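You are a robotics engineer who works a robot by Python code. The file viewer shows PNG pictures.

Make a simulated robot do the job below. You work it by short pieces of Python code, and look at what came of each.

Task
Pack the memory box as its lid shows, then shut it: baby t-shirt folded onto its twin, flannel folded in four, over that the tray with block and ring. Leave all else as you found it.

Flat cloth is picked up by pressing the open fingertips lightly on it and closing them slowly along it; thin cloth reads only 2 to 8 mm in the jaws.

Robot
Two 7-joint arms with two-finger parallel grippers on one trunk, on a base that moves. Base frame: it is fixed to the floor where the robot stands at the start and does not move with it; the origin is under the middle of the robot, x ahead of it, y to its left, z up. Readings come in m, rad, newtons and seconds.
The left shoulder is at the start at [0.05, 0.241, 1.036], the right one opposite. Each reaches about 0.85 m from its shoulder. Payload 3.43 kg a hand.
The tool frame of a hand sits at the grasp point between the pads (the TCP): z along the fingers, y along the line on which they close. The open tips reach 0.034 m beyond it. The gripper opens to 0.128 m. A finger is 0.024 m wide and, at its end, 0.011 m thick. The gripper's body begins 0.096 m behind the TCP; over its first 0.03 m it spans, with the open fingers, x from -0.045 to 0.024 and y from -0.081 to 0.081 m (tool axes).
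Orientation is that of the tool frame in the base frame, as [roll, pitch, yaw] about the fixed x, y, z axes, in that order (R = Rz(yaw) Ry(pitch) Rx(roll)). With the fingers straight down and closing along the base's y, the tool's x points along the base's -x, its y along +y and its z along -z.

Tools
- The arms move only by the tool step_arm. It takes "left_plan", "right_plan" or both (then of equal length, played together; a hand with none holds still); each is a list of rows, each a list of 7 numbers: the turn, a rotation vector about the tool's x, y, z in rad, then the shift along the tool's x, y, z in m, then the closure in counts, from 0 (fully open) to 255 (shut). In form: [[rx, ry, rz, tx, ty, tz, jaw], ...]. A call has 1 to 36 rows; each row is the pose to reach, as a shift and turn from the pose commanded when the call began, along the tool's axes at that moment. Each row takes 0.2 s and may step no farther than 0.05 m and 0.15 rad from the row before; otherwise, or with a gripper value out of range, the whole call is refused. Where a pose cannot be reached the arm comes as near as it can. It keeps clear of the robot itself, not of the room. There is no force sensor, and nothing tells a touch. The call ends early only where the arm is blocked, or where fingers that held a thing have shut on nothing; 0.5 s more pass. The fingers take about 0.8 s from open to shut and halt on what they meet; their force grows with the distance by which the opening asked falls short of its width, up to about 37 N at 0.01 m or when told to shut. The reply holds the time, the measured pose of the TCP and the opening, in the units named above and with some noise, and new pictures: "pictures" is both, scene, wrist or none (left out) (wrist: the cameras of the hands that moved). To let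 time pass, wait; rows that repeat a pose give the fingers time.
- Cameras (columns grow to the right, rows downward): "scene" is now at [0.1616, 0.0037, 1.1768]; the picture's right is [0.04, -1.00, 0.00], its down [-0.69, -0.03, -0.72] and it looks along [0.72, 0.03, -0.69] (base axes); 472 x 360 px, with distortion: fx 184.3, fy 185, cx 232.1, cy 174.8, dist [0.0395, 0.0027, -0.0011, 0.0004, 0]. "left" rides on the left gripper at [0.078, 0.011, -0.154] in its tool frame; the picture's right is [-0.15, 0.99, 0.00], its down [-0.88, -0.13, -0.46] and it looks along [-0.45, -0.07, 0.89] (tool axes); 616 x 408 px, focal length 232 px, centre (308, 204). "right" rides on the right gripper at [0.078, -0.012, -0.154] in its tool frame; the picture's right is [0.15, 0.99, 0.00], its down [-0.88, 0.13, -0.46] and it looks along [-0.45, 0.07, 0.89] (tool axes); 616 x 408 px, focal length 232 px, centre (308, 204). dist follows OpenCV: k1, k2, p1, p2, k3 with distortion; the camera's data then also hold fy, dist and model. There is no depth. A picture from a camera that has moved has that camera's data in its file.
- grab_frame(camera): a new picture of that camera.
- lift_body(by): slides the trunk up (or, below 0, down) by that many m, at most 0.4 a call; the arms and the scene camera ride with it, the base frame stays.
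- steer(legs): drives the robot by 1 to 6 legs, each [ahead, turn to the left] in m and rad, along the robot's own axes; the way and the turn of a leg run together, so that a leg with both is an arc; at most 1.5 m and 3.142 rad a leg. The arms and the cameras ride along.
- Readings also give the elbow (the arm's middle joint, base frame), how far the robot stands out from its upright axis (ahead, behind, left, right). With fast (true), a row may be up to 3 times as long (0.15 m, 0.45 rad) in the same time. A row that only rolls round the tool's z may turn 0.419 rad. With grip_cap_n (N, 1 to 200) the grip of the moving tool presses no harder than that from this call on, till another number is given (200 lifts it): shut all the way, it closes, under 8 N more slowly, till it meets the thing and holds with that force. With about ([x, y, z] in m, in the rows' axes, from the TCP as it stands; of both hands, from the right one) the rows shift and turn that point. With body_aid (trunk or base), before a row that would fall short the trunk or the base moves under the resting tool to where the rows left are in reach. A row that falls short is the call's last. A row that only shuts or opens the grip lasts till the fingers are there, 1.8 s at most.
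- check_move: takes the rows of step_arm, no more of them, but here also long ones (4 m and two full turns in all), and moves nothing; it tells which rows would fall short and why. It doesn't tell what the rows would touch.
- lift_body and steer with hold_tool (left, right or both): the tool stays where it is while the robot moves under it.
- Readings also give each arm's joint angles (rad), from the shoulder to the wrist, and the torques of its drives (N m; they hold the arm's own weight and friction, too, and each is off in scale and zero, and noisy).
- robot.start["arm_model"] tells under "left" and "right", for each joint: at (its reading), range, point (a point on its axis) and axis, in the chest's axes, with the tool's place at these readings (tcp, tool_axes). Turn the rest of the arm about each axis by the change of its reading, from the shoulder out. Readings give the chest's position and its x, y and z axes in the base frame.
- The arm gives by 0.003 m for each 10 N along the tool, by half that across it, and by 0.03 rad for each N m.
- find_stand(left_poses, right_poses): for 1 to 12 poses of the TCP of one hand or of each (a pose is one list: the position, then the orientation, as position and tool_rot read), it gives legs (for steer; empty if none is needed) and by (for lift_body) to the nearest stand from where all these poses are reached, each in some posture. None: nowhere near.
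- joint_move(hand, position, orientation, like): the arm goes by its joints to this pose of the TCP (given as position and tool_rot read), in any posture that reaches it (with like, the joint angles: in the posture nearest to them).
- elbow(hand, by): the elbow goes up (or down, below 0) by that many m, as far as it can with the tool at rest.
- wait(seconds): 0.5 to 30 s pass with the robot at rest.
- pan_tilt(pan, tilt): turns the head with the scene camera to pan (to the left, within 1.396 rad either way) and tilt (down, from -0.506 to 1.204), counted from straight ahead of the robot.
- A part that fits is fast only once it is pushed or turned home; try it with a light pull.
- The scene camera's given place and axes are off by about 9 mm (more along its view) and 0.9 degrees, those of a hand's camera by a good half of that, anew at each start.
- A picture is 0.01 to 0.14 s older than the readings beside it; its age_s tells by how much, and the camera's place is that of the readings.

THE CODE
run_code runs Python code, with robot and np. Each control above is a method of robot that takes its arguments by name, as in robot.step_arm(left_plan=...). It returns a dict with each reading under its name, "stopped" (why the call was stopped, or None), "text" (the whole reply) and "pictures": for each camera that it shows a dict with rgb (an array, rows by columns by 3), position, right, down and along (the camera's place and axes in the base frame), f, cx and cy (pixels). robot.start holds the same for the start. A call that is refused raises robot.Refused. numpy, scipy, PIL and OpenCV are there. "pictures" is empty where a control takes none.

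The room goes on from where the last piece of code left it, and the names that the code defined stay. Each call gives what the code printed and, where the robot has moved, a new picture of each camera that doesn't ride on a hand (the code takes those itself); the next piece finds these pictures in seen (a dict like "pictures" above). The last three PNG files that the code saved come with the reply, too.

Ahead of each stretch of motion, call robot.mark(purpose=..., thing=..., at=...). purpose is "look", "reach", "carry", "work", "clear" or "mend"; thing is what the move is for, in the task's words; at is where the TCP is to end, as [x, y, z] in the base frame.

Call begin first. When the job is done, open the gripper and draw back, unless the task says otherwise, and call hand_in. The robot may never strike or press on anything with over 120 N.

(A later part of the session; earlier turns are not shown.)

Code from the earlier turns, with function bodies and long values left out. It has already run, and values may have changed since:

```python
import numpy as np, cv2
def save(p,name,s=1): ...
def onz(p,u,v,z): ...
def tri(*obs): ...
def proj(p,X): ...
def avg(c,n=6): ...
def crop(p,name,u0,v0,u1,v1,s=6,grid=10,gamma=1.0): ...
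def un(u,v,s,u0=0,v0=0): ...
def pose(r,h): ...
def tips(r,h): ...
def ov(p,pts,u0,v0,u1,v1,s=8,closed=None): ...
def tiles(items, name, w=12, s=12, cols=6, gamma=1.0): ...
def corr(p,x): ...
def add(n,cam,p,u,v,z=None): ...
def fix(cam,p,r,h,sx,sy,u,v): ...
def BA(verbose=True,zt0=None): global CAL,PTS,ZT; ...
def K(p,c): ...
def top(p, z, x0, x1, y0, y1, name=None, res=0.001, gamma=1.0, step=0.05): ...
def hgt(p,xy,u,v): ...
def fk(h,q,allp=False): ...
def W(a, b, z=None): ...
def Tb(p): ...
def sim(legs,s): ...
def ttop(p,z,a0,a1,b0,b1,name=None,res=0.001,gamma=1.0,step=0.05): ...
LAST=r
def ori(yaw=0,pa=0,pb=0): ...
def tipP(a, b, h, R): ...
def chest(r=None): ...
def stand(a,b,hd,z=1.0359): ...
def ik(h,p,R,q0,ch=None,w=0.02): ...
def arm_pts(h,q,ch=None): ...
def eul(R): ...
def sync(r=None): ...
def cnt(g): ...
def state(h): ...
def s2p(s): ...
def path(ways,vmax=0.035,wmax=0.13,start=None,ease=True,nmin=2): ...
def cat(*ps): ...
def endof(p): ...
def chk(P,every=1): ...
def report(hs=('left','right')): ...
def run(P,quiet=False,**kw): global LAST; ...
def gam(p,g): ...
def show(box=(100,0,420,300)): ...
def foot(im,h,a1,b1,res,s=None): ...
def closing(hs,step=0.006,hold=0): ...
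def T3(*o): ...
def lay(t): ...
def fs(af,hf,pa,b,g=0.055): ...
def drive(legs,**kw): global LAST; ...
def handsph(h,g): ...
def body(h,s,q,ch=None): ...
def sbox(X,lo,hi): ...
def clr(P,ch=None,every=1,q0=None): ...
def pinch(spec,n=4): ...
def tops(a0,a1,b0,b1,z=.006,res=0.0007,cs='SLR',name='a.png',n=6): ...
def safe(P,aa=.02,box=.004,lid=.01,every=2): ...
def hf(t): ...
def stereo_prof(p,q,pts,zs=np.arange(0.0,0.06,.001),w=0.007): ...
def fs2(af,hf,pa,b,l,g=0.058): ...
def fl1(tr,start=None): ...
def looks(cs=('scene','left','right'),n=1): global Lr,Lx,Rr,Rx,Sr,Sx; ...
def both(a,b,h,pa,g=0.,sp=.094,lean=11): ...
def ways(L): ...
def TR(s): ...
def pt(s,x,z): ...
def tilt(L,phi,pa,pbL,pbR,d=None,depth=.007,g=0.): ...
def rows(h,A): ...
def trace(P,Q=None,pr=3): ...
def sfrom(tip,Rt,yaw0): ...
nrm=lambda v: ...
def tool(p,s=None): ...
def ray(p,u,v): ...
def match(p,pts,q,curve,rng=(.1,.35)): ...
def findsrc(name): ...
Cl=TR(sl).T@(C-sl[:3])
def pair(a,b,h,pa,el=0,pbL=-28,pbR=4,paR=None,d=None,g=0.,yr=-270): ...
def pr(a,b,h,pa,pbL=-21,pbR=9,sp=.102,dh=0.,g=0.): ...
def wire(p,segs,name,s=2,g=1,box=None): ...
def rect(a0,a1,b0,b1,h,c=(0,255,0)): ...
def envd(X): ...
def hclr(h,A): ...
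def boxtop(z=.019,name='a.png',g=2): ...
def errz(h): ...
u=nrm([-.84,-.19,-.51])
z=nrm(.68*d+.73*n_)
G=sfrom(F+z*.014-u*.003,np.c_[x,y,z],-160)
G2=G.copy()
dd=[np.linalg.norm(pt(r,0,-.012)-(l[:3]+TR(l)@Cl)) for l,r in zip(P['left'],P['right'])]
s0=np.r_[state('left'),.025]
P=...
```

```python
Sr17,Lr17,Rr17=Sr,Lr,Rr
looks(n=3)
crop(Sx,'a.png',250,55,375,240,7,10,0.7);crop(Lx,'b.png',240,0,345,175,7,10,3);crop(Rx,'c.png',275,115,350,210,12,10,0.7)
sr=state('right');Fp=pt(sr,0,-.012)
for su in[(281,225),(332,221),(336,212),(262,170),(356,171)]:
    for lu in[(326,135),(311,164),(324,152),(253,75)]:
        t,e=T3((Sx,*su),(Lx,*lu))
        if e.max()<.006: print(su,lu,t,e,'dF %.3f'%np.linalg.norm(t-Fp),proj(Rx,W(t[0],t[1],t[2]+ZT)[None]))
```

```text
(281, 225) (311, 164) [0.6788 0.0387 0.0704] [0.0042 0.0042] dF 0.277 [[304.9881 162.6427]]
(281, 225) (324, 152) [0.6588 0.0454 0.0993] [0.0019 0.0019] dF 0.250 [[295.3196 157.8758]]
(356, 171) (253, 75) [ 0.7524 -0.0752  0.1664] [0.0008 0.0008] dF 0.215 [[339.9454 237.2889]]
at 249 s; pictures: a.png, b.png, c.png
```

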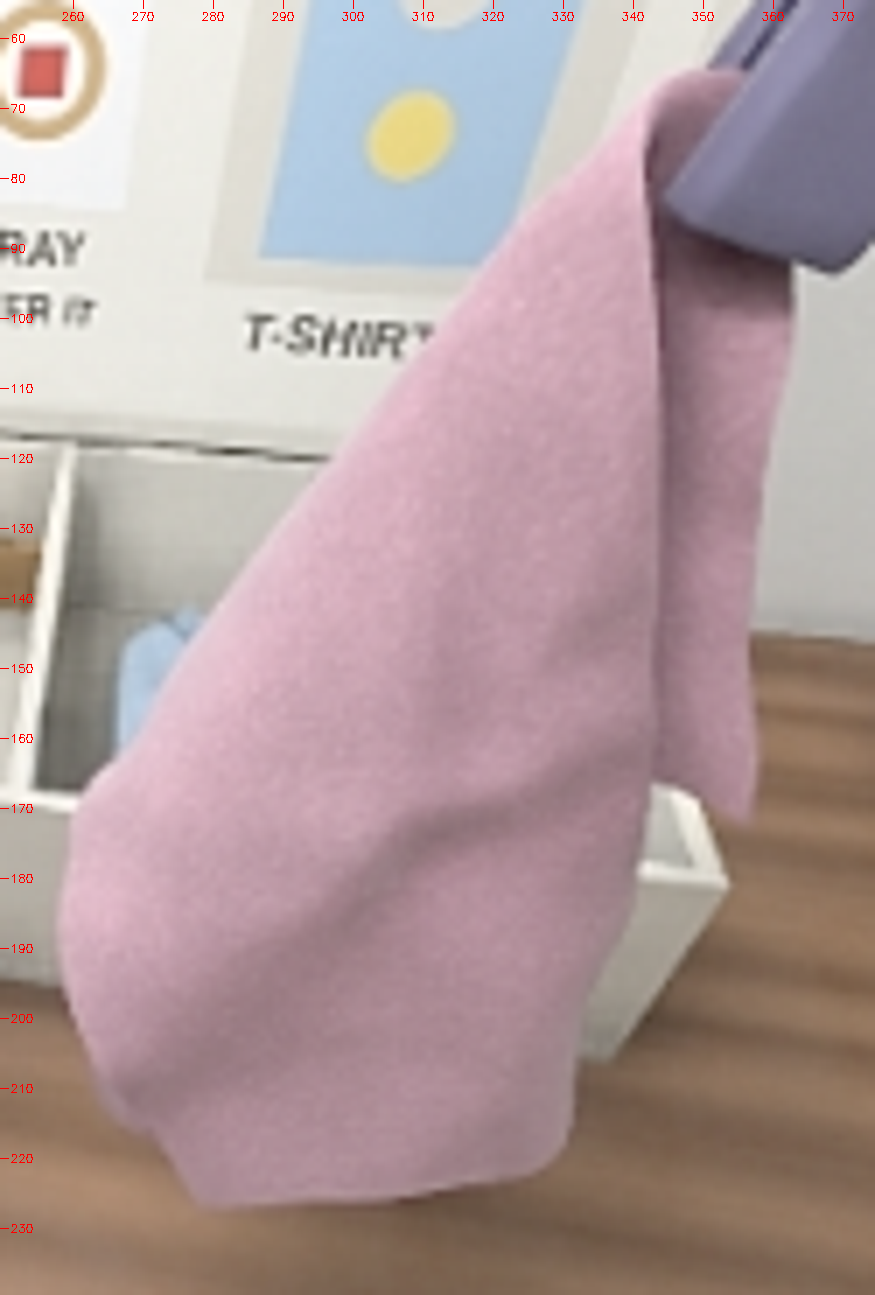

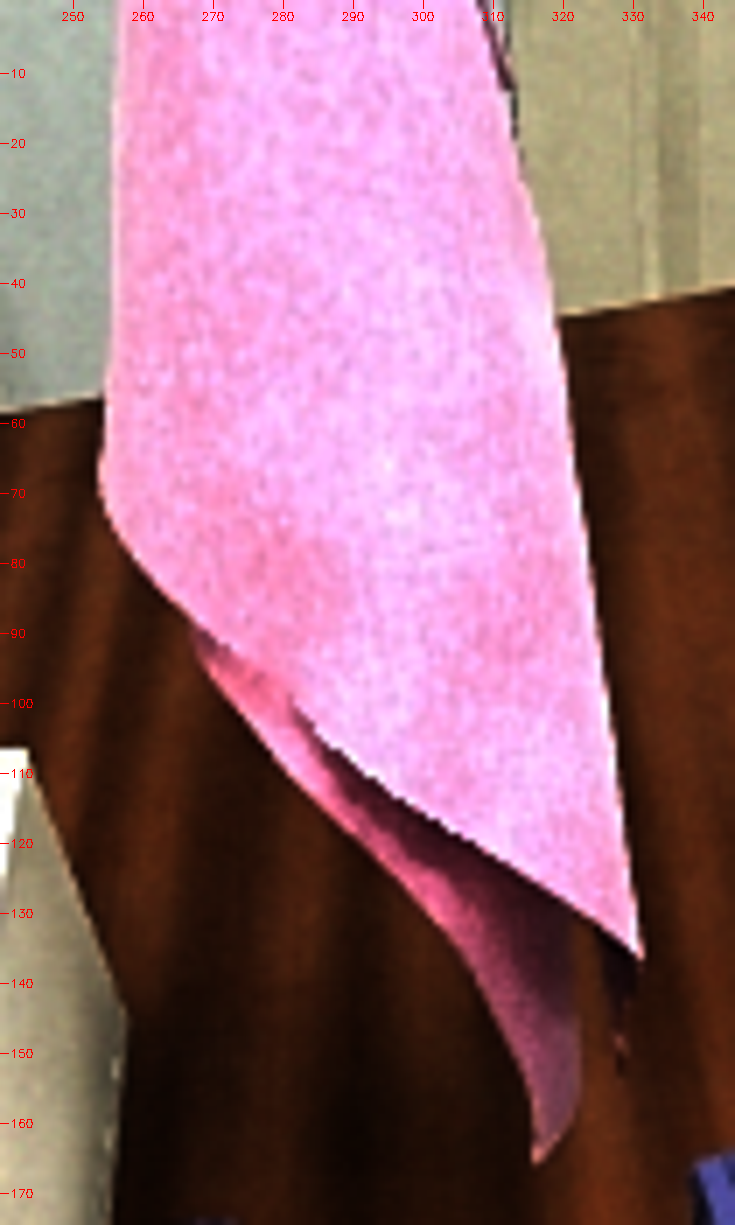

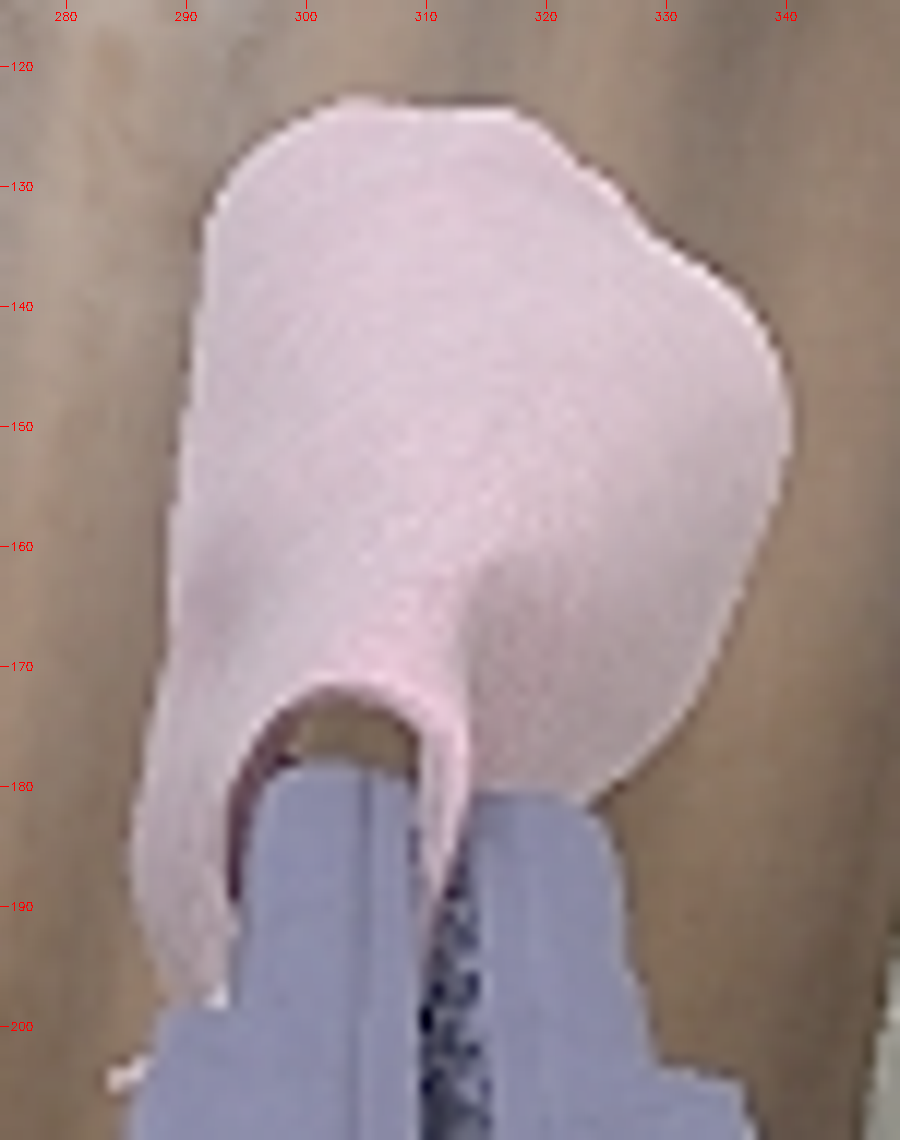

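```python
import time as _t
looks(n=1);print(robot.grab_frame(camera='left').keys())
Rsil=[(289,160),(291,140),(293,129),(298,125),(304,123),(316,123.5),(322,128),(329,135),(337,140),(340,149),(337,161),(332,173),(323,181)]
Ssil=[(266,165),(260,171),(258,187),(261,202),(266,213),(271,217),(279,227),(305,226),(327,221),(332,212),(334,196),(341,180),(343,150),(343,100),(342,75)]
def match2(p,pts,q,curve,rng):
    c=np.array(curve,float);c=np.vstack([np.linspace(c[i],c[i+1],30) for i in range(len(c)-1)])
    for u,v in pts:
        o,d=ray(p,u,v);t=np.linspace(*rng,400);X=o+t[:,None]*d;uv=proj(q,X)
        e=np.linalg.norm(uv[:,None]-c[None],axis=2).min(1);out=[]
        for k in range(1,len(e)-1):
            if e[k]<2.5 and e[k]<=e[max(0,k-15):k+15].min():
                x=Tb(X[k]);x[2]-=ZT;out.append('%s %s dF%.3f'%(uv[k].round(0),x.round(3),np.linalg.norm(x-Fp)))
        print((u,v),out)
pts=[(254,70),(267,89),(282,102),(300,116),(315,125),(331,136),(280,110),(300,131),(316,166),(328,152)]
print('R');match2(Lx,pts,Rx,Rsil,(.2,.5));print('S');match2(Lx,pts,Sx,Ssil,(.2,.5))
crop(Sx,'a.png',250,55,375,240,7,10,0.7);crop(Lx,'b.png',240,0,345,175,7,10,1.5)
```

```text
dict_keys(['stopped', 'text', 'taken', 'pictures'])
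R
(254, 70) ['[342. 149.] [0.719 0.066 0.233] dF0.130']
(267, 89) ['[335. 139.] [0.71  0.078 0.22 ] dF0.144', '[333. 170.] [0.717 0.037 0.199] dF0.154']
(282, 102) ['[326. 132.] [0.697 0.086 0.209] dF0.155', '[322. 181.] [0.707 0.016 0.169] dF0.180']
(300, 116) ['[316. 124.] [0.682 0.097 0.198] dF0.169']
(315, 125) ['[306. 123.] [0.668 0.098 0.186] dF0.180']
(331, 136) ['[295. 128.] [0.652 0.091 0.164] dF0.199', '[289. 159.] [0.648 0.041 0.124] dF0.226']
(280, 110) ['[328. 134.] [0.701 0.085 0.2  ] dF0.163', '[324. 180.] [0.711 0.018 0.159] dF0.190']
(300, 131) ['[317. 124.] [0.684 0.099 0.182] dF0.184']
(316, 166) ['[308. 123.] [0.673 0.105 0.135] dF0.229']
(328, 152) ['[299. 125.] [0.658 0.098 0.148] dF0.216']
S
(254, 70) ['[342. 163.] [ 0.742 -0.04   0.188] dF0.179']
(267, 89) ['[341. 181.] [ 0.733 -0.05   0.155] dF0.209']
(282, 102) ['[334. 195.] [ 0.714 -0.043  0.135] dF0.222']
(300, 116) ['[260. 174.] [0.682 0.097 0.198] dF0.169', '[331. 215.] [ 0.69  -0.042  0.107] dF0.247']
(315, 125) ['[258. 185.] [0.668 0.097 0.185] dF0.180', '[316. 223.] [ 0.668 -0.014  0.106] dF0.243']
(331, 136) ['[262. 203.] [0.652 0.088 0.162] dF0.200', '[292. 227.] [0.648 0.03  0.115] dF0.234']
(280, 110) ['[266. 164.] [0.701 0.088 0.202] dF0.162', '[334. 198.] [ 0.721 -0.049  0.119] dF0.241']
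(300, 131) ['[259. 180.] [0.685 0.097 0.181] dF0.184', '[326. 221.] [ 0.695 -0.044  0.076] dF0.277']
(316, 166) ['[267. 214.] [0.674 0.073 0.103] dF0.250', '[284. 227.] [0.675 0.035 0.065] dF0.282']
(328, 152) ['[272. 219.] [0.656 0.064 0.117] dF0.235', '[283. 227.] [0.654 0.043 0.098] dF0.251']
at 250 s; pictures: a.png, b.png
```

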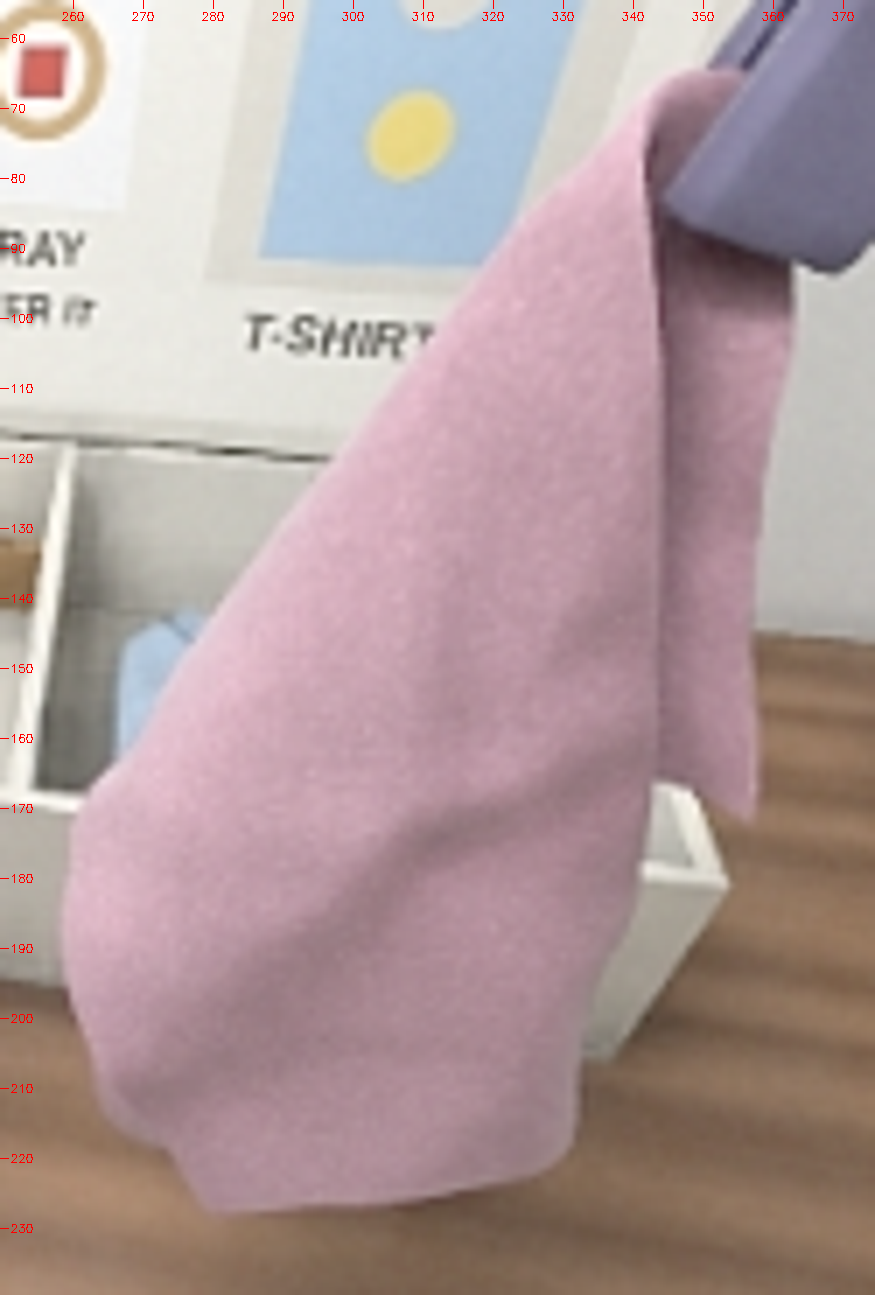

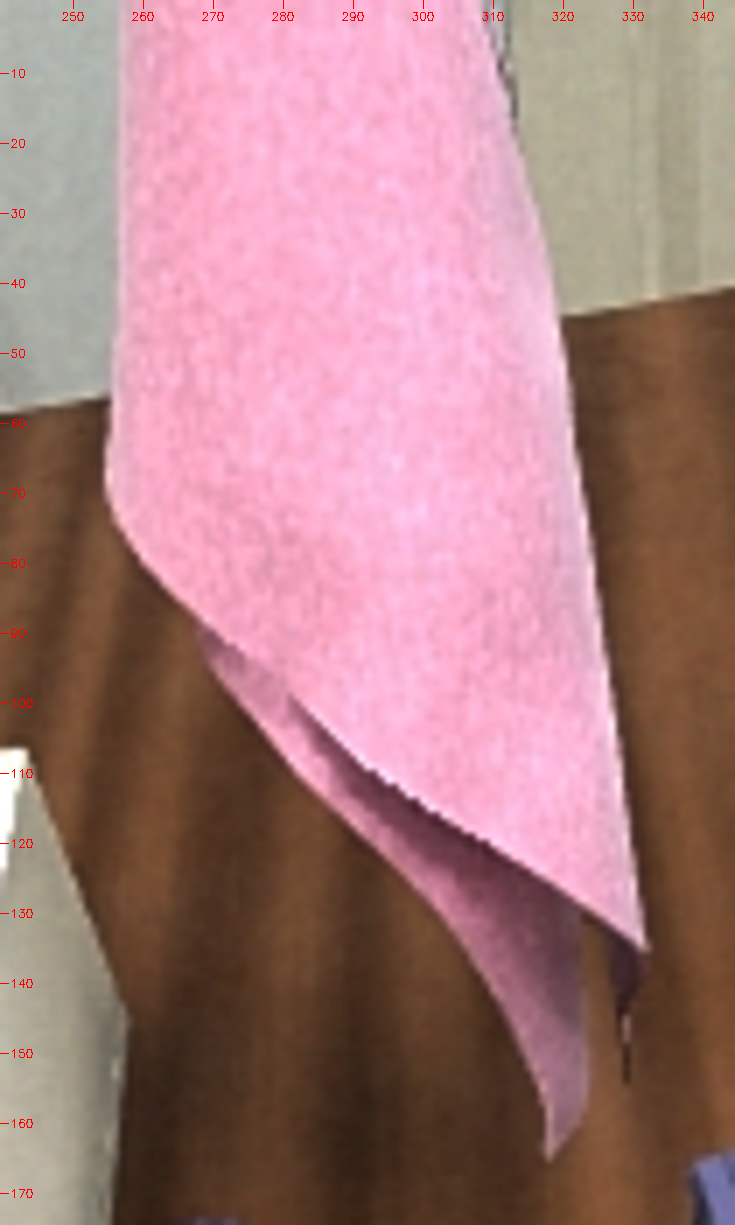

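```python
Nn=T3((Sx,331,219),(Rx,283.5,204));print(Nn)
q0=np.array(LAST['right_joint angles'])
for s in[(.68,0,.31,-255,4,-12),(.68,-.06,.31,-255,4,-12),(.68,-.06,.31,-255,10,-12),(.70,-.08,.31,-255,6,-14),(.68,-.06,.31,-90,0,-25),(.70,-.1,.30,-90,0,-35),(.70,-.15,.30,-90,0,-45)]:
    P=path({'right':[s+(0.,)]});Q=trace(P,pr=0);print(s,Q['right'].round(2),body('right',P['right'][-1],Q['right'])[2]);chk(P)
```

```text
(array([ 0.6517, -0.0283,  0.1465]), array([0.0067, 0.0067]))
(0.68, 0, 0.31, -255, 4, -12) [ 2.78  0.24 -2.07  1.55 -0.59  1.77  2.38] 9.83607808483204e-05
every row is in reach
(0.68, -0.06, 0.31, -255, 4, -12) [ 2.8   0.43 -2.07  1.67 -0.67  1.82  2.36] 8.988616757955799e-05
every row is in reach
(0.68, -0.06, 0.31, -255, 10, -12) [ 2.84  0.46 -2.04  1.75 -0.73  1.76  2.41] 9.407503898915458e-05
every row is in reach
(0.7, -0.08, 0.31, -255, 6, -14) [ 2.78  0.45 -2.08  1.66 -0.76  1.84  2.33] 9.370603843342947e-05
every row is in reach
(0.68, -0.06, 0.31, -90, 0, -25) [ 2.7   0.27 -2.04  1.56 -0.72  1.99 -0.5 ] 4.6285528341654965e-06
every row is in reach
(0.7, -0.1, 0.3, -90, 0, -35) [ 2.72  0.21 -2.19  1.6  -0.8   1.99 -0.61] 9.706552709056962e-07
every row is in reach
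(0.7, -0.15, 0.3, -90, 0, -45) [ 2.78  0.21 -2.31  1.71 -0.88  1.99 -0.67] 1.919809976368043e-05
every row is in reach
at 250 s; pictures: scene
```

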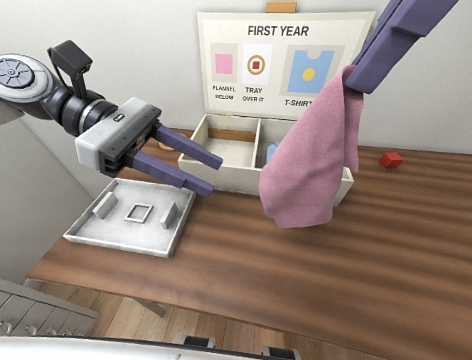

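```python
P=path({'right':[(.69,-.06,.325,-90,0,-15,0),(.70,-.14,.31,-90,0,-43,0)],'left':[(.68,.125,.16,90,0,-63,.055),(.68,.04,.135,90,0,-63,.055)]},vmax=.028,wmax=.12)
if safe(P):
    run(P)
    robot.grab_frame(camera='left');show((200,20,472,320))
```

```text
min arm-arm 0.106@10 box 0.086@10 lid 0.298@10 wall 0.317@10 ikerr 0.0001@8
every row is in reach
t 252.2 rows 11 wall 6.2 chest z 1.0365 []
right tip [ 0.7    -0.14    0.3098] err [ 0.0001  0.     -0.0003] rot 0.003 gap 0.0025 q [2.775, 0.204, -2.285, 1.658, -0.86, 2.012, -0.675] tq [8.35, 1.42, 2.48, -5.98] elb [ 0.5219 -0.1954  1.318 ]
left tip [0.6804 0.0395 0.1355] err [ 0.0004 -0.0005  0.0006] rot 0.003 gap 0.0536 q [1.703, 0.82, -1.719, 2.14, 2.293, -0.504, 2.37] tq [10.7, -0.57, 5.81, -0.53] elb [0.562  0.5542 1.063 ]
at 252 s; pictures: scene, a.png, b.png, c.png
```

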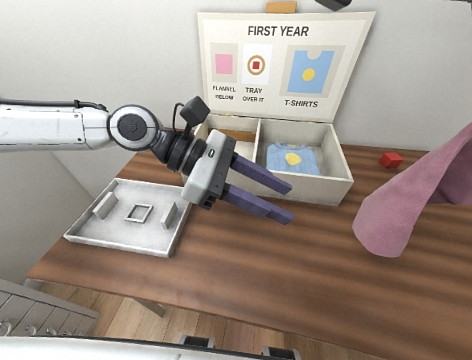

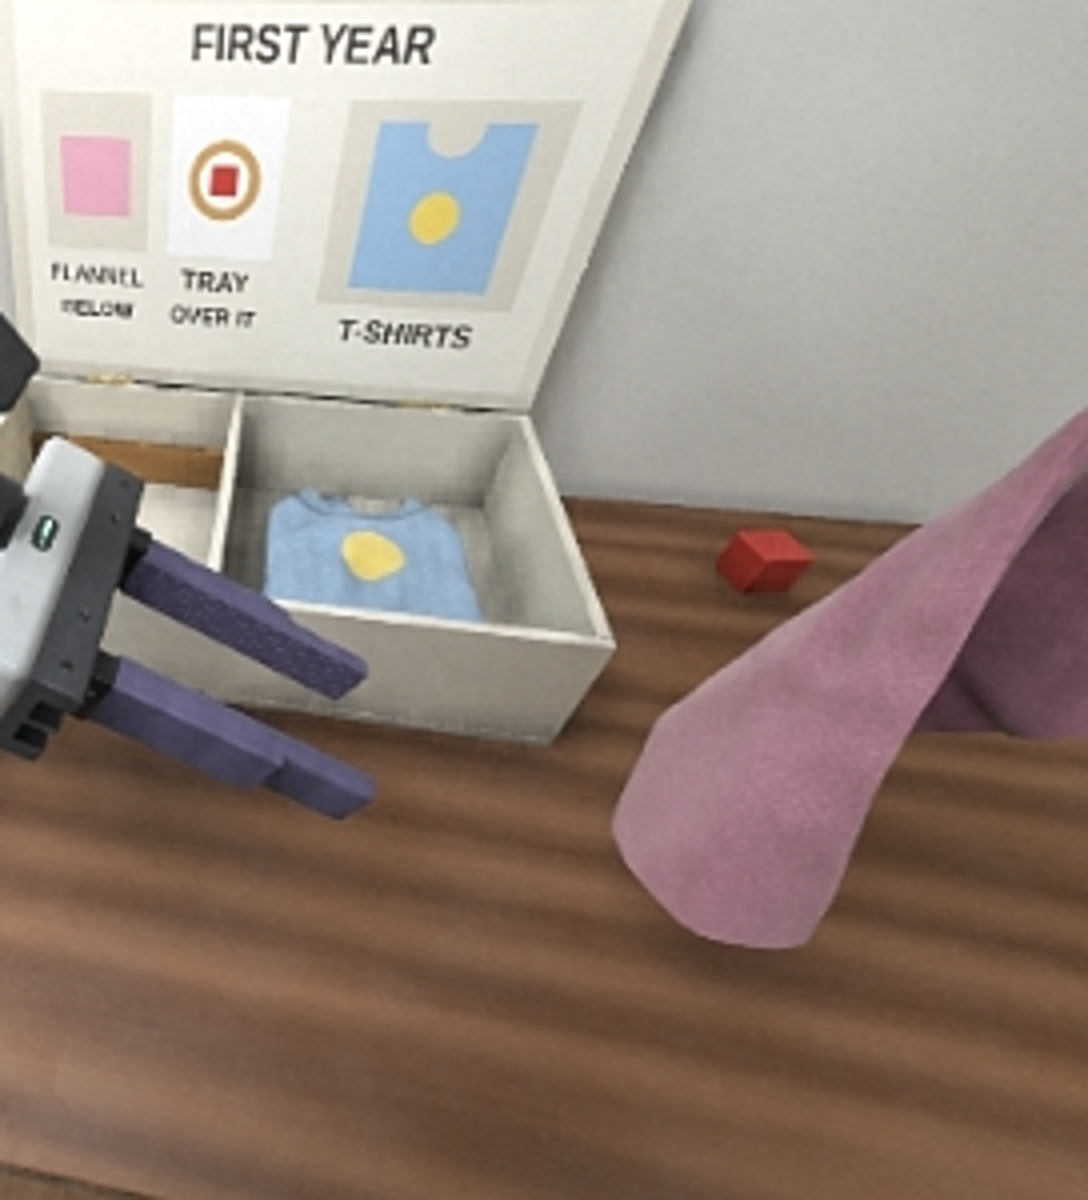

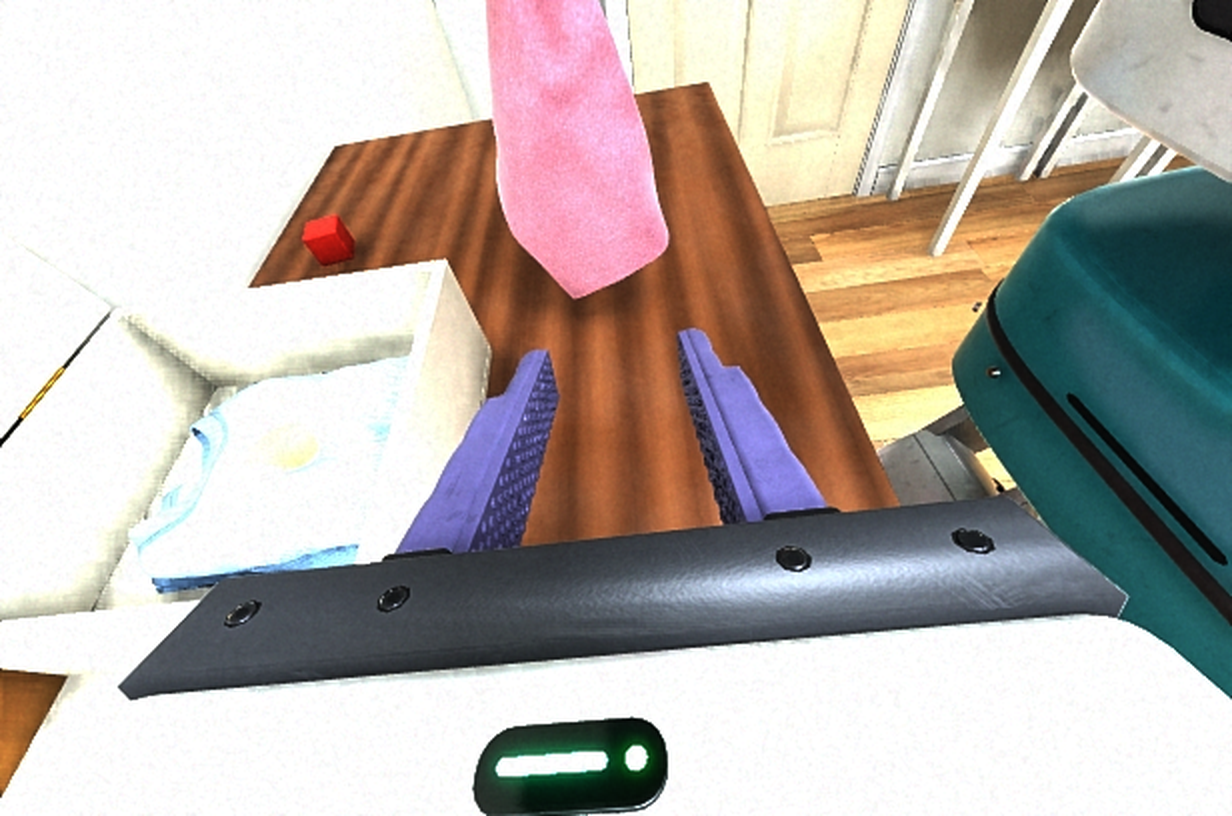

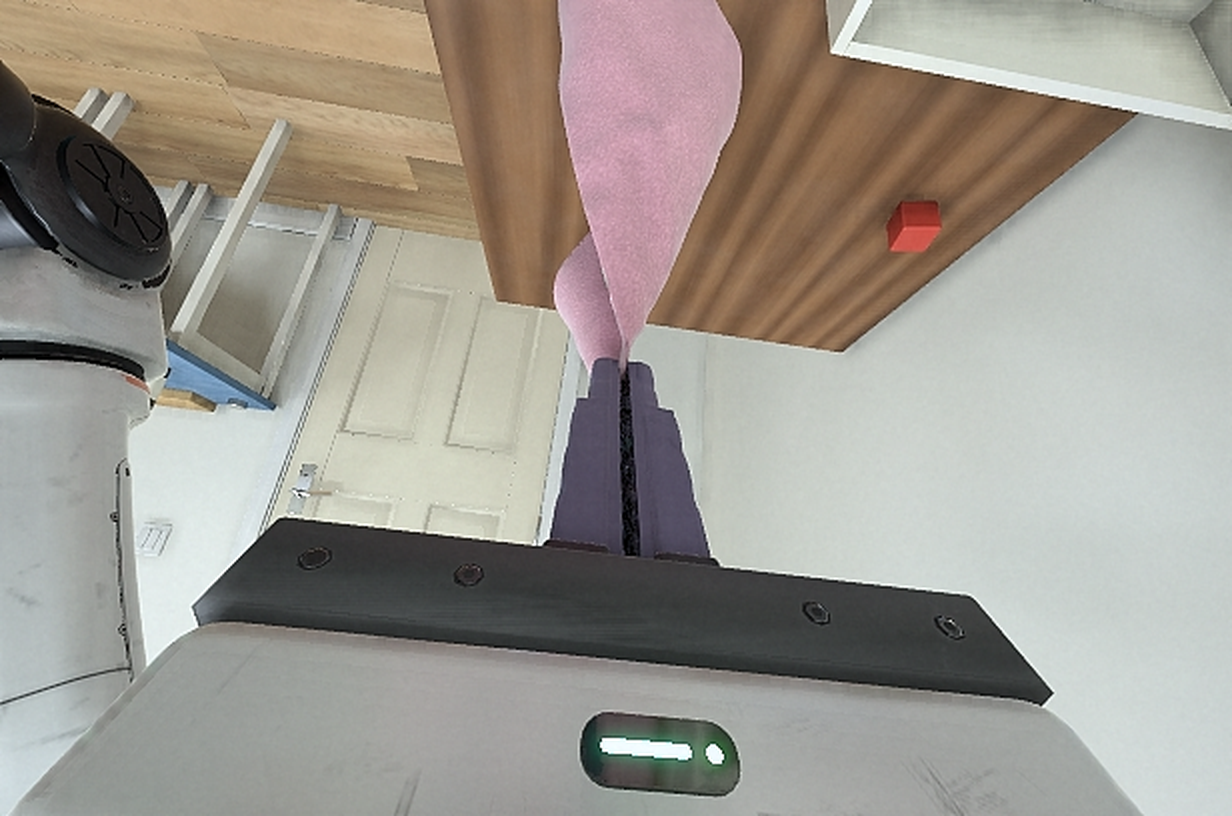

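```python
for i in range(3): robot.grab_frame(camera='left')
looks(n=2);sr=state('right');Fp=pt(sr,0,-.012)
crop(Sx,'a.png',340,170,440,270,10,10,0.7);crop(Lx,'b.png',230,30,350,170,8,10,2)
for s in[(.66,-.1,.30,-190,-30,8),(.66,-.1,.31,-190,-40,8),(.64,-.08,.31,-200,-35,15),(.64,-.08,.31,-200,-25,15)]:
    P=path({'right':[s+(0.,)]});Q=trace(P,pr=0);print(s,Q['right'].round(2),body('right',P['right'][-1],Q['right'])[2],TR(s)[:,0].round(2));chk(P)
```

```text
(0.66, -0.1, 0.3, -190, -30, 8) [ 2.74  0.48 -2.55  1.45 -0.2   1.96  0.8 ] 0.00017969493377423753 [ 0.85 -0.14 -0.51]
every row is in reach
(0.66, -0.1, 0.31, -190, -40, 8) [ 2.67  0.47 -2.55  1.44 -0.13  1.99  0.82] 0.026341094177096867 [ 0.75 -0.13 -0.65]
right hand would fall short: row 10, 11, 12, 13, 14, 15, 16, 17, 18 (row 10: joint 3, 6 at its end (1 is at the shoulder); short by 0.001 m and 0.052 rad; the last pose is in reach with the trunk moved by 0.05 m; with body_aid the robot looks for a place from which the rows are in reach)
(0.64, -0.08, 0.31, -200, -35, 15) [ 2.74  0.52 -2.55  1.48 -0.07  1.94  1.  ] 3.8139040711921897e-06 [ 0.74 -0.26 -0.62]
every row is in reach
(0.64, -0.08, 0.31, -200, -25, 15) [ 2.87  0.56 -2.55  1.58 -0.14  1.83  1.01] 3.845623756818295e-06 [ 0.83 -0.28 -0.48]
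every row is in reach
at 254 s; pictures: scene, a.png, b.png
```

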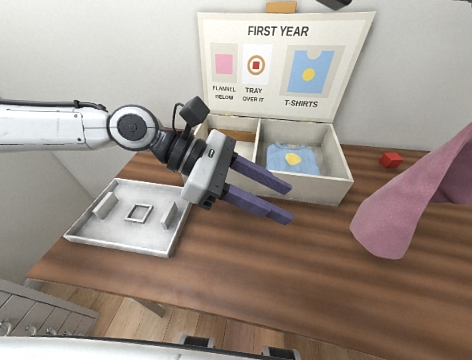

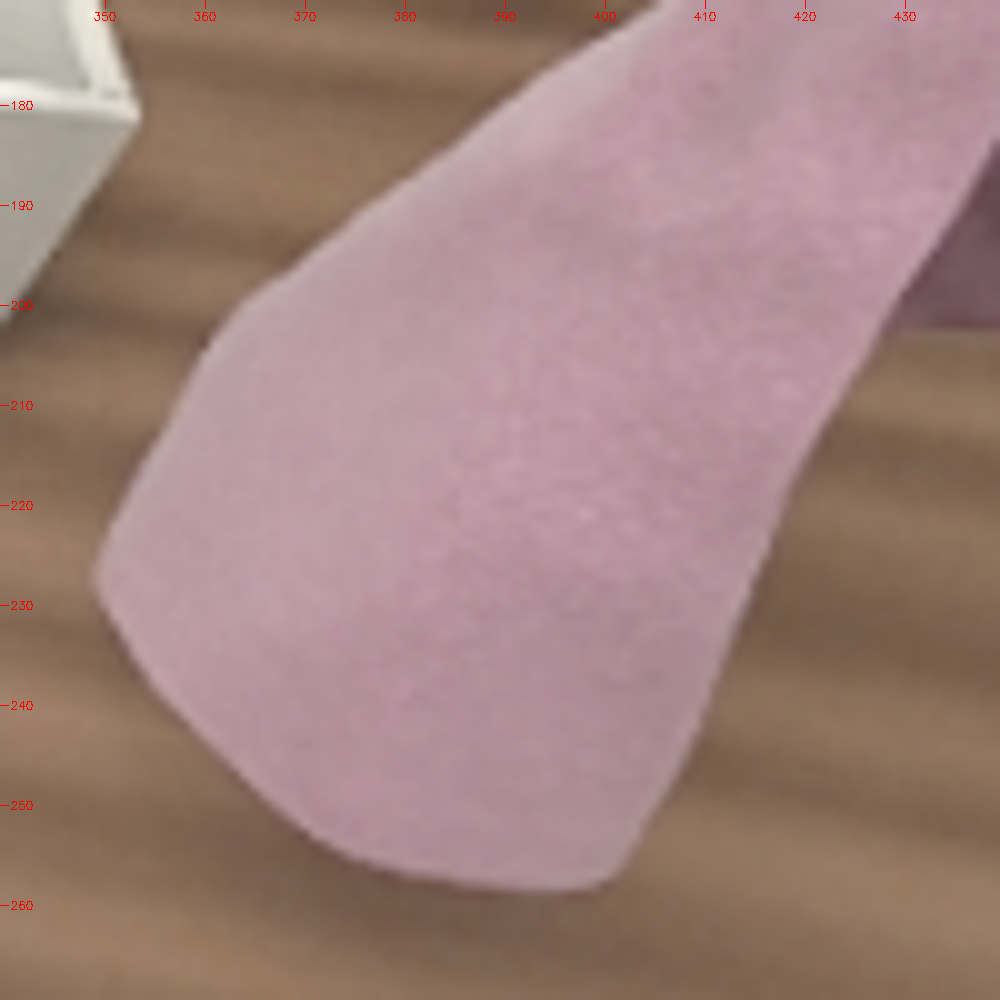

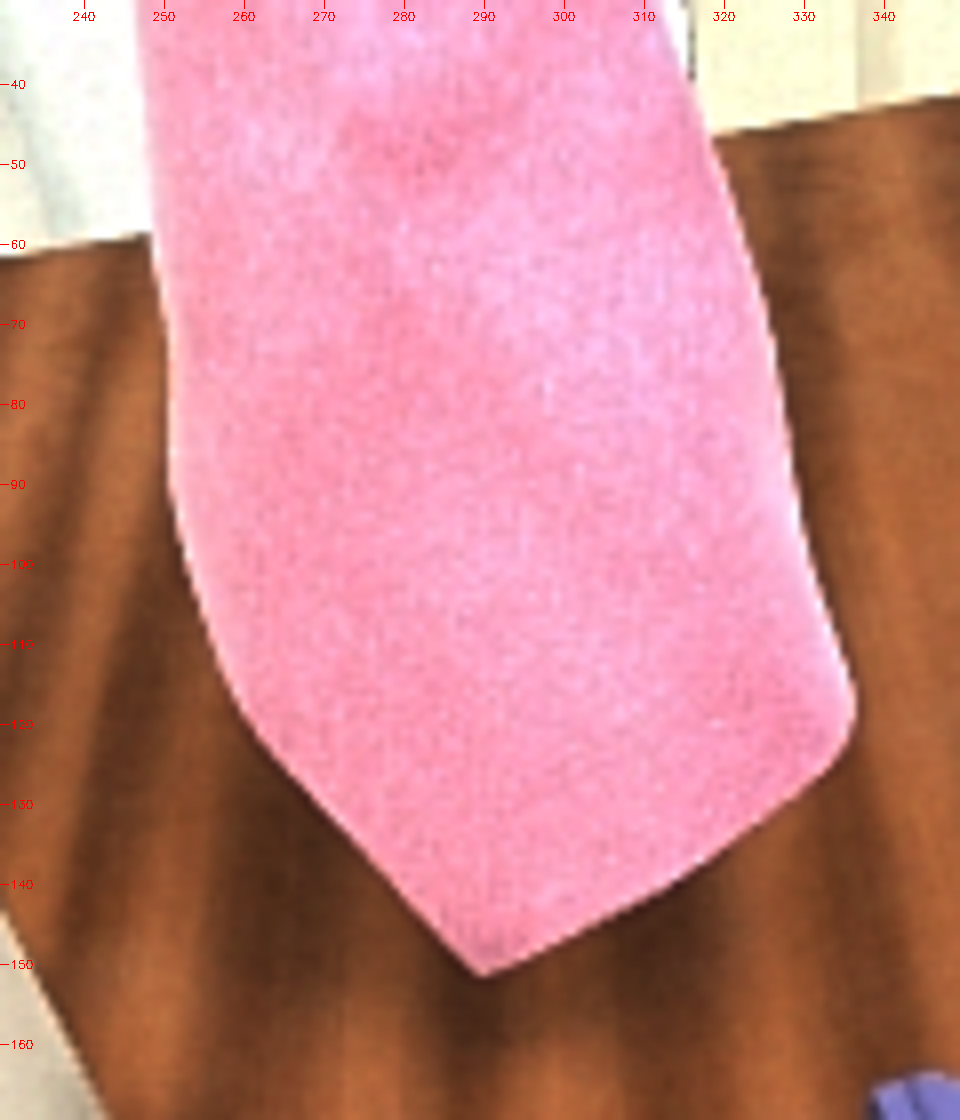

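```python
print('K',T3((Sx,349,227),(Lx,290,151)))
Ssil=[(349,227),(356,239),(365,249),(375,256),(390,258.5),(399,258),(403,254),(409,241),(418,219),(428,200)]
match2(Lx,[(300,146),(312,141),(325,132),(334,125),(337,119),(333,107),(329,90),(326,70)],Sx,Ssil,(.25,.5))
```

```text
K (array([ 0.7096, -0.1014,  0.0509]), array([0.0016, 0.0016]))
(300, 146) ['[350. 229.] [ 0.693 -0.091  0.068] dF0.254']
(312, 141) ['[354. 236.] [ 0.675 -0.092  0.073] dF0.250', '[382. 257.] [ 0.677 -0.171  0.009] dF0.313']
(325, 132) ['[358. 241.] [ 0.656 -0.085  0.091] dF0.237', '[378. 257.] [ 0.654 -0.134  0.053] dF0.270']
(334, 125) ['[360. 244.] [ 0.645 -0.08   0.103] dF0.229', '[376. 256.] [ 0.641 -0.114  0.078] dF0.249']
(337, 119) ['[355. 237.] [ 0.643 -0.063  0.123] dF0.216', '[381. 257.] [ 0.637 -0.115  0.086] dF0.242']
(333, 107) ['[399. 258.] [ 0.639 -0.14   0.09 ] dF0.237']
(329, 90) ['[406. 247.] [ 0.644 -0.135  0.118] dF0.208']
(326, 70) ['[412. 234.] [ 0.647 -0.126  0.149] dF0.178']
at 254 s; pictures: none, as the robot has not moved
```

```python
P=path({'right':[(.68,-.125,.31,-130,-16,-25,0),(.655,-.11,.312,-180,-22,3,0),(.645,-.10,.318,-228,-13,28,0),(.64,-.10,.325,-265,0,42,0)],
        'left':[(.685,.035,.135,90,0,-63,.05),(.69,.025,.135,90,0,-63,.05),(.695,.01,.135,90,0,-63,.05),(.70,-.01,.13,90,0,-63,.05)]},vmax=.03,wmax=.135)
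trace(P,pr=5)
if safe(P):
    run(P)
    for i in range(3): robot.grab_frame(camera='left')
    show((260,100,472,320))
```

```text
0 {'right': ([2.8, 0.18, -2.33, 1.64, -0.82, 1.99, -0.68], np.float64(0.0)), 'left': ([1.7, 0.82, -1.72, 2.14, 2.29, -0.5, 2.37], np.float64(0.0))}
5 {'right': ([2.83, 0.15, -2.53, 1.48, -0.54, 1.99, -0.36], np.float64(0.0)), 'left': ([1.7, 0.8, -1.72, 2.13, 2.29, -0.5, 2.37], np.float64(0.0))}
10 {'right': ([2.84, 0.31, -2.55, 1.47, -0.37, 1.98, 0.21], np.float64(0.0002)), 'left': ([1.7, 0.78, -1.72, 2.11, 2.29, -0.49, 2.38], np.float64(0.0))}
15 {'right': ([2.88, 0.53, -2.55, 1.54, -0.25, 1.89, 0.81], np.float64(0.0)), 'left': ([1.7, 0.75, -1.72, 2.09, 2.29, -0.48, 2.39], np.float64(0.0))}
20 {'right': ([2.95, 0.77, -2.55, 1.64, -0.21, 1.72, 1.39], np.float64(0.016)), 'left': ([1.71, 0.71, -1.73, 2.07, 2.28, -0.46, 2.4], np.float64(0.0))}
25 {'right': ([2.95, 0.96, -2.55, 1.69, -0.23, 1.57, 1.91], np.float64(0.0583)), 'left': ([1.72, 0.65, -1.75, 2.04, 2.26, -0.43, 2.43], np.float64(0.0001))}
min arm-arm 0.109@0 box 0.068@27 lid 0.277@14 wall 0.267@14 ikerr 0.0002@4
every row is in reach
t 260.4 rows 28 wall 15.4 chest z 1.0363 []
right tip [ 0.6395 -0.1002  0.325 ] err [-0.0003 -0.0003 -0.0002] rot 0.009 gap 0.0025 q [2.632, 1.319, -1.812, 1.92, -0.522, 1.6, 2.487] tq [5.94, -8.44, 4.02, -3.74] elb [ 0.4715 -0.4472  1.118 ]
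left tip [ 0.7006 -0.0098  0.1308] err [0.0006 0.0001 0.0009] rot 0.003 gap 0.0506 q [1.73, 0.628, -1.763, 2.025, 2.286, -0.422, 2.414] tq [11.7, -0.19, 6.52, -0.11] elb [0.6009 0.5111 1.074 ]
at 260 s; pictures: scene, a.png, b.png, c.png
```

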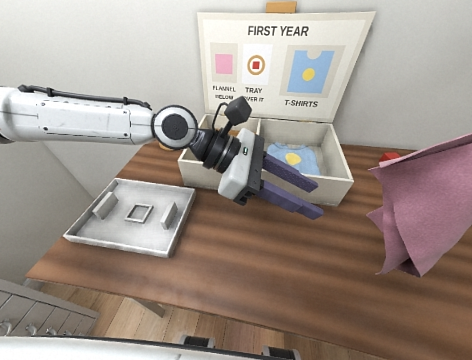

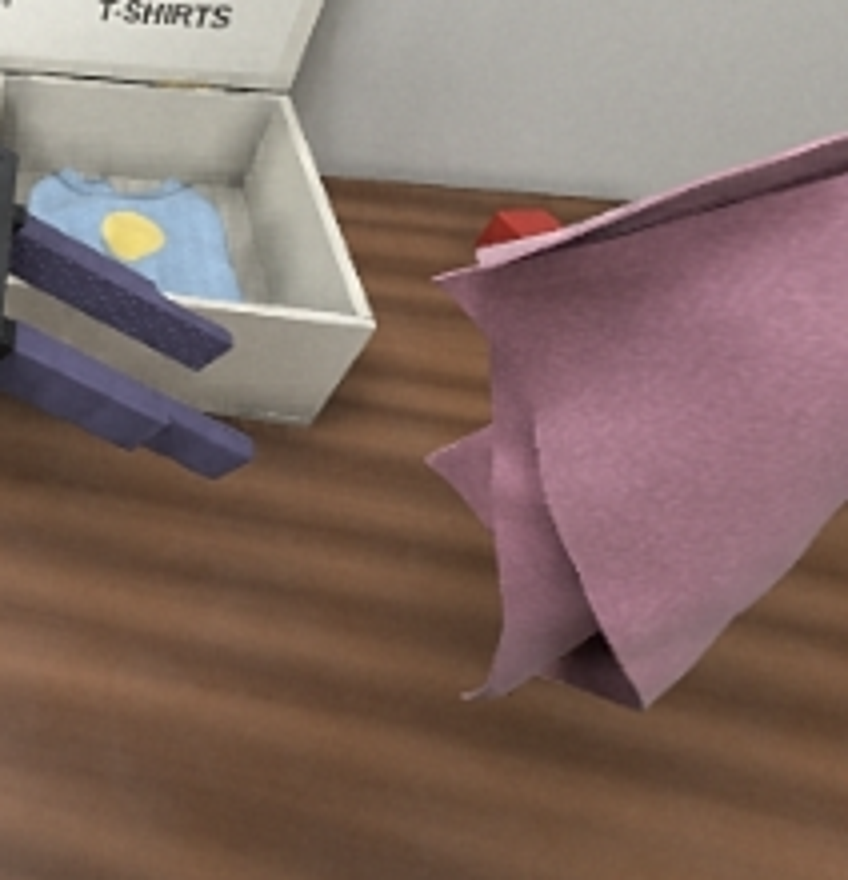

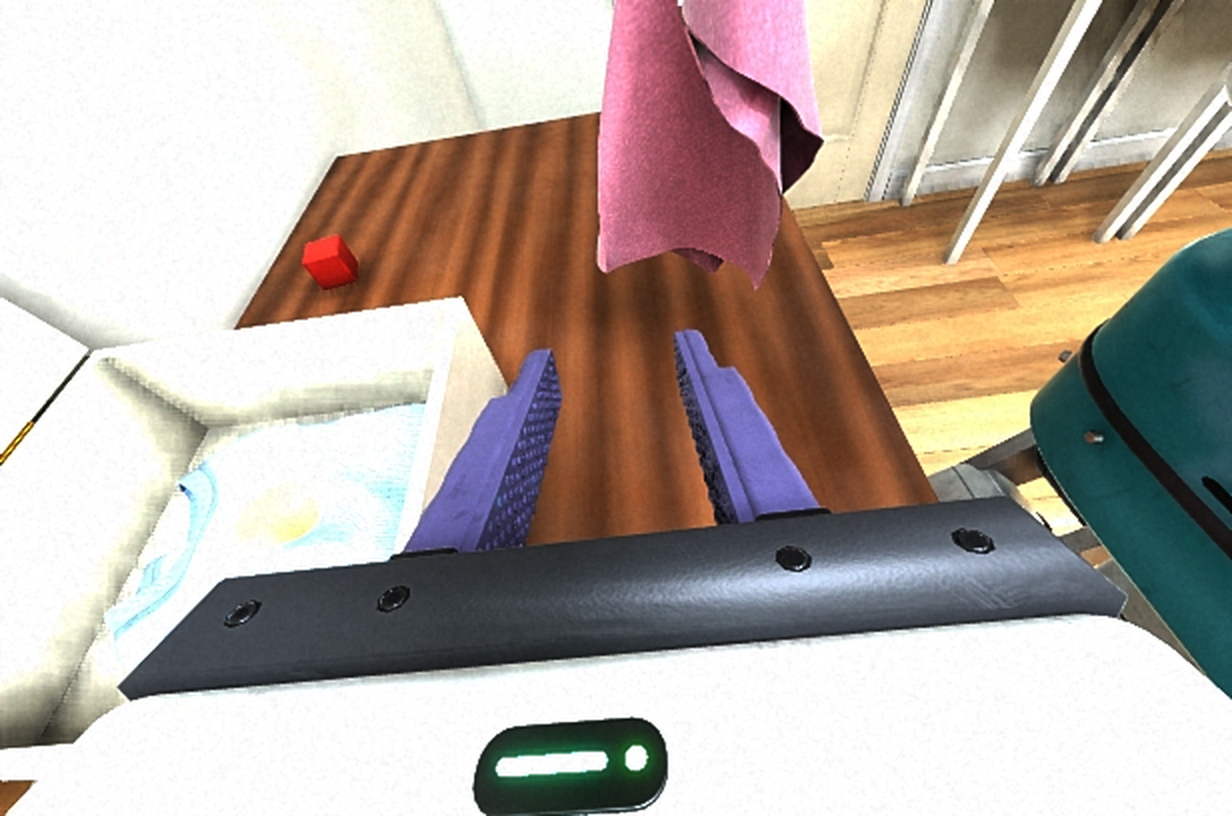

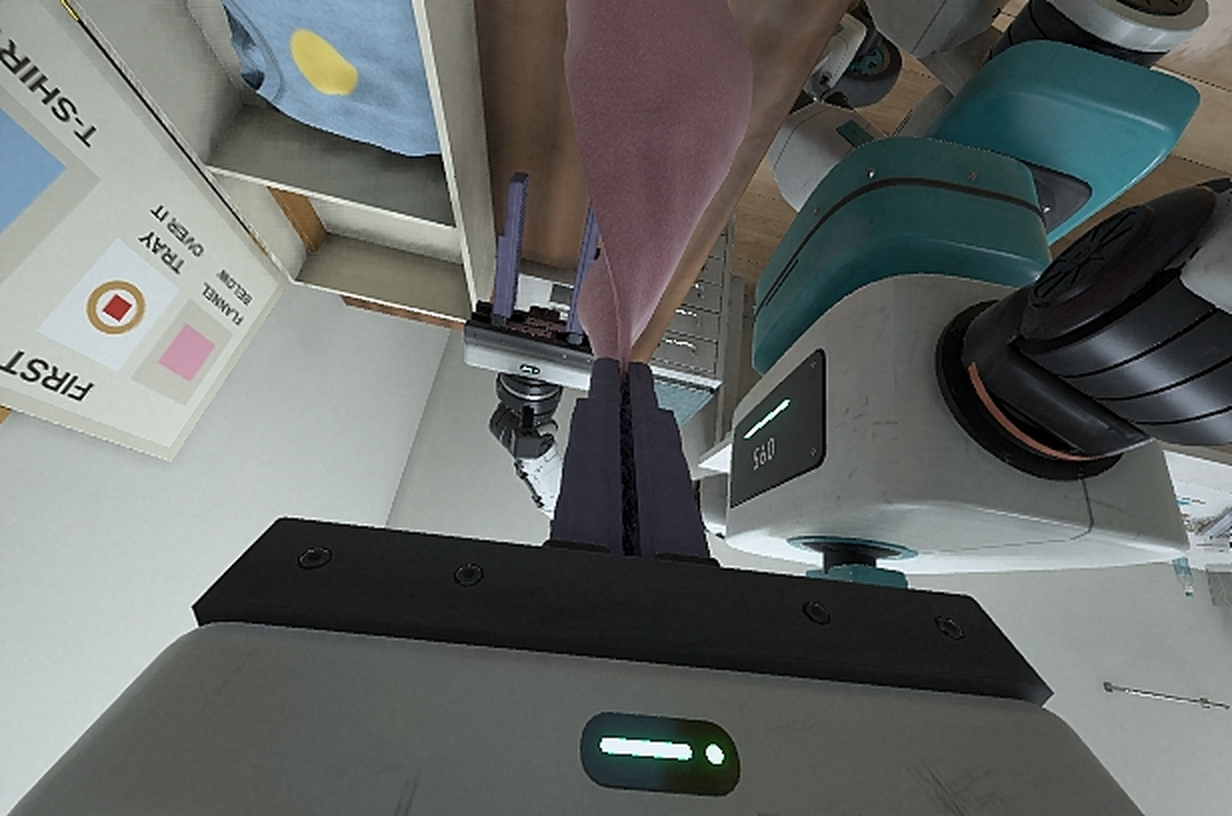

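```python
Sr18,Lr18,Rr18=Sr,Lr,Rr
for i in range(2): robot.grab_frame(camera='left')
looks(n=2);sr=state('right');Fp=pt(sr,0,-.012)
crop(Sx,'a.png',355,190,445,290,10,10,0.7);crop(Lx,'b.png',285,50,420,155,9,10,1.5)
print(T3((Sx,366,215),(Lx,301,136)))
```

```text
(array([ 0.7057, -0.1076,  0.104 ]), array([0.0017, 0.0017]))
at 261 s; pictures: a.png, b.png
```

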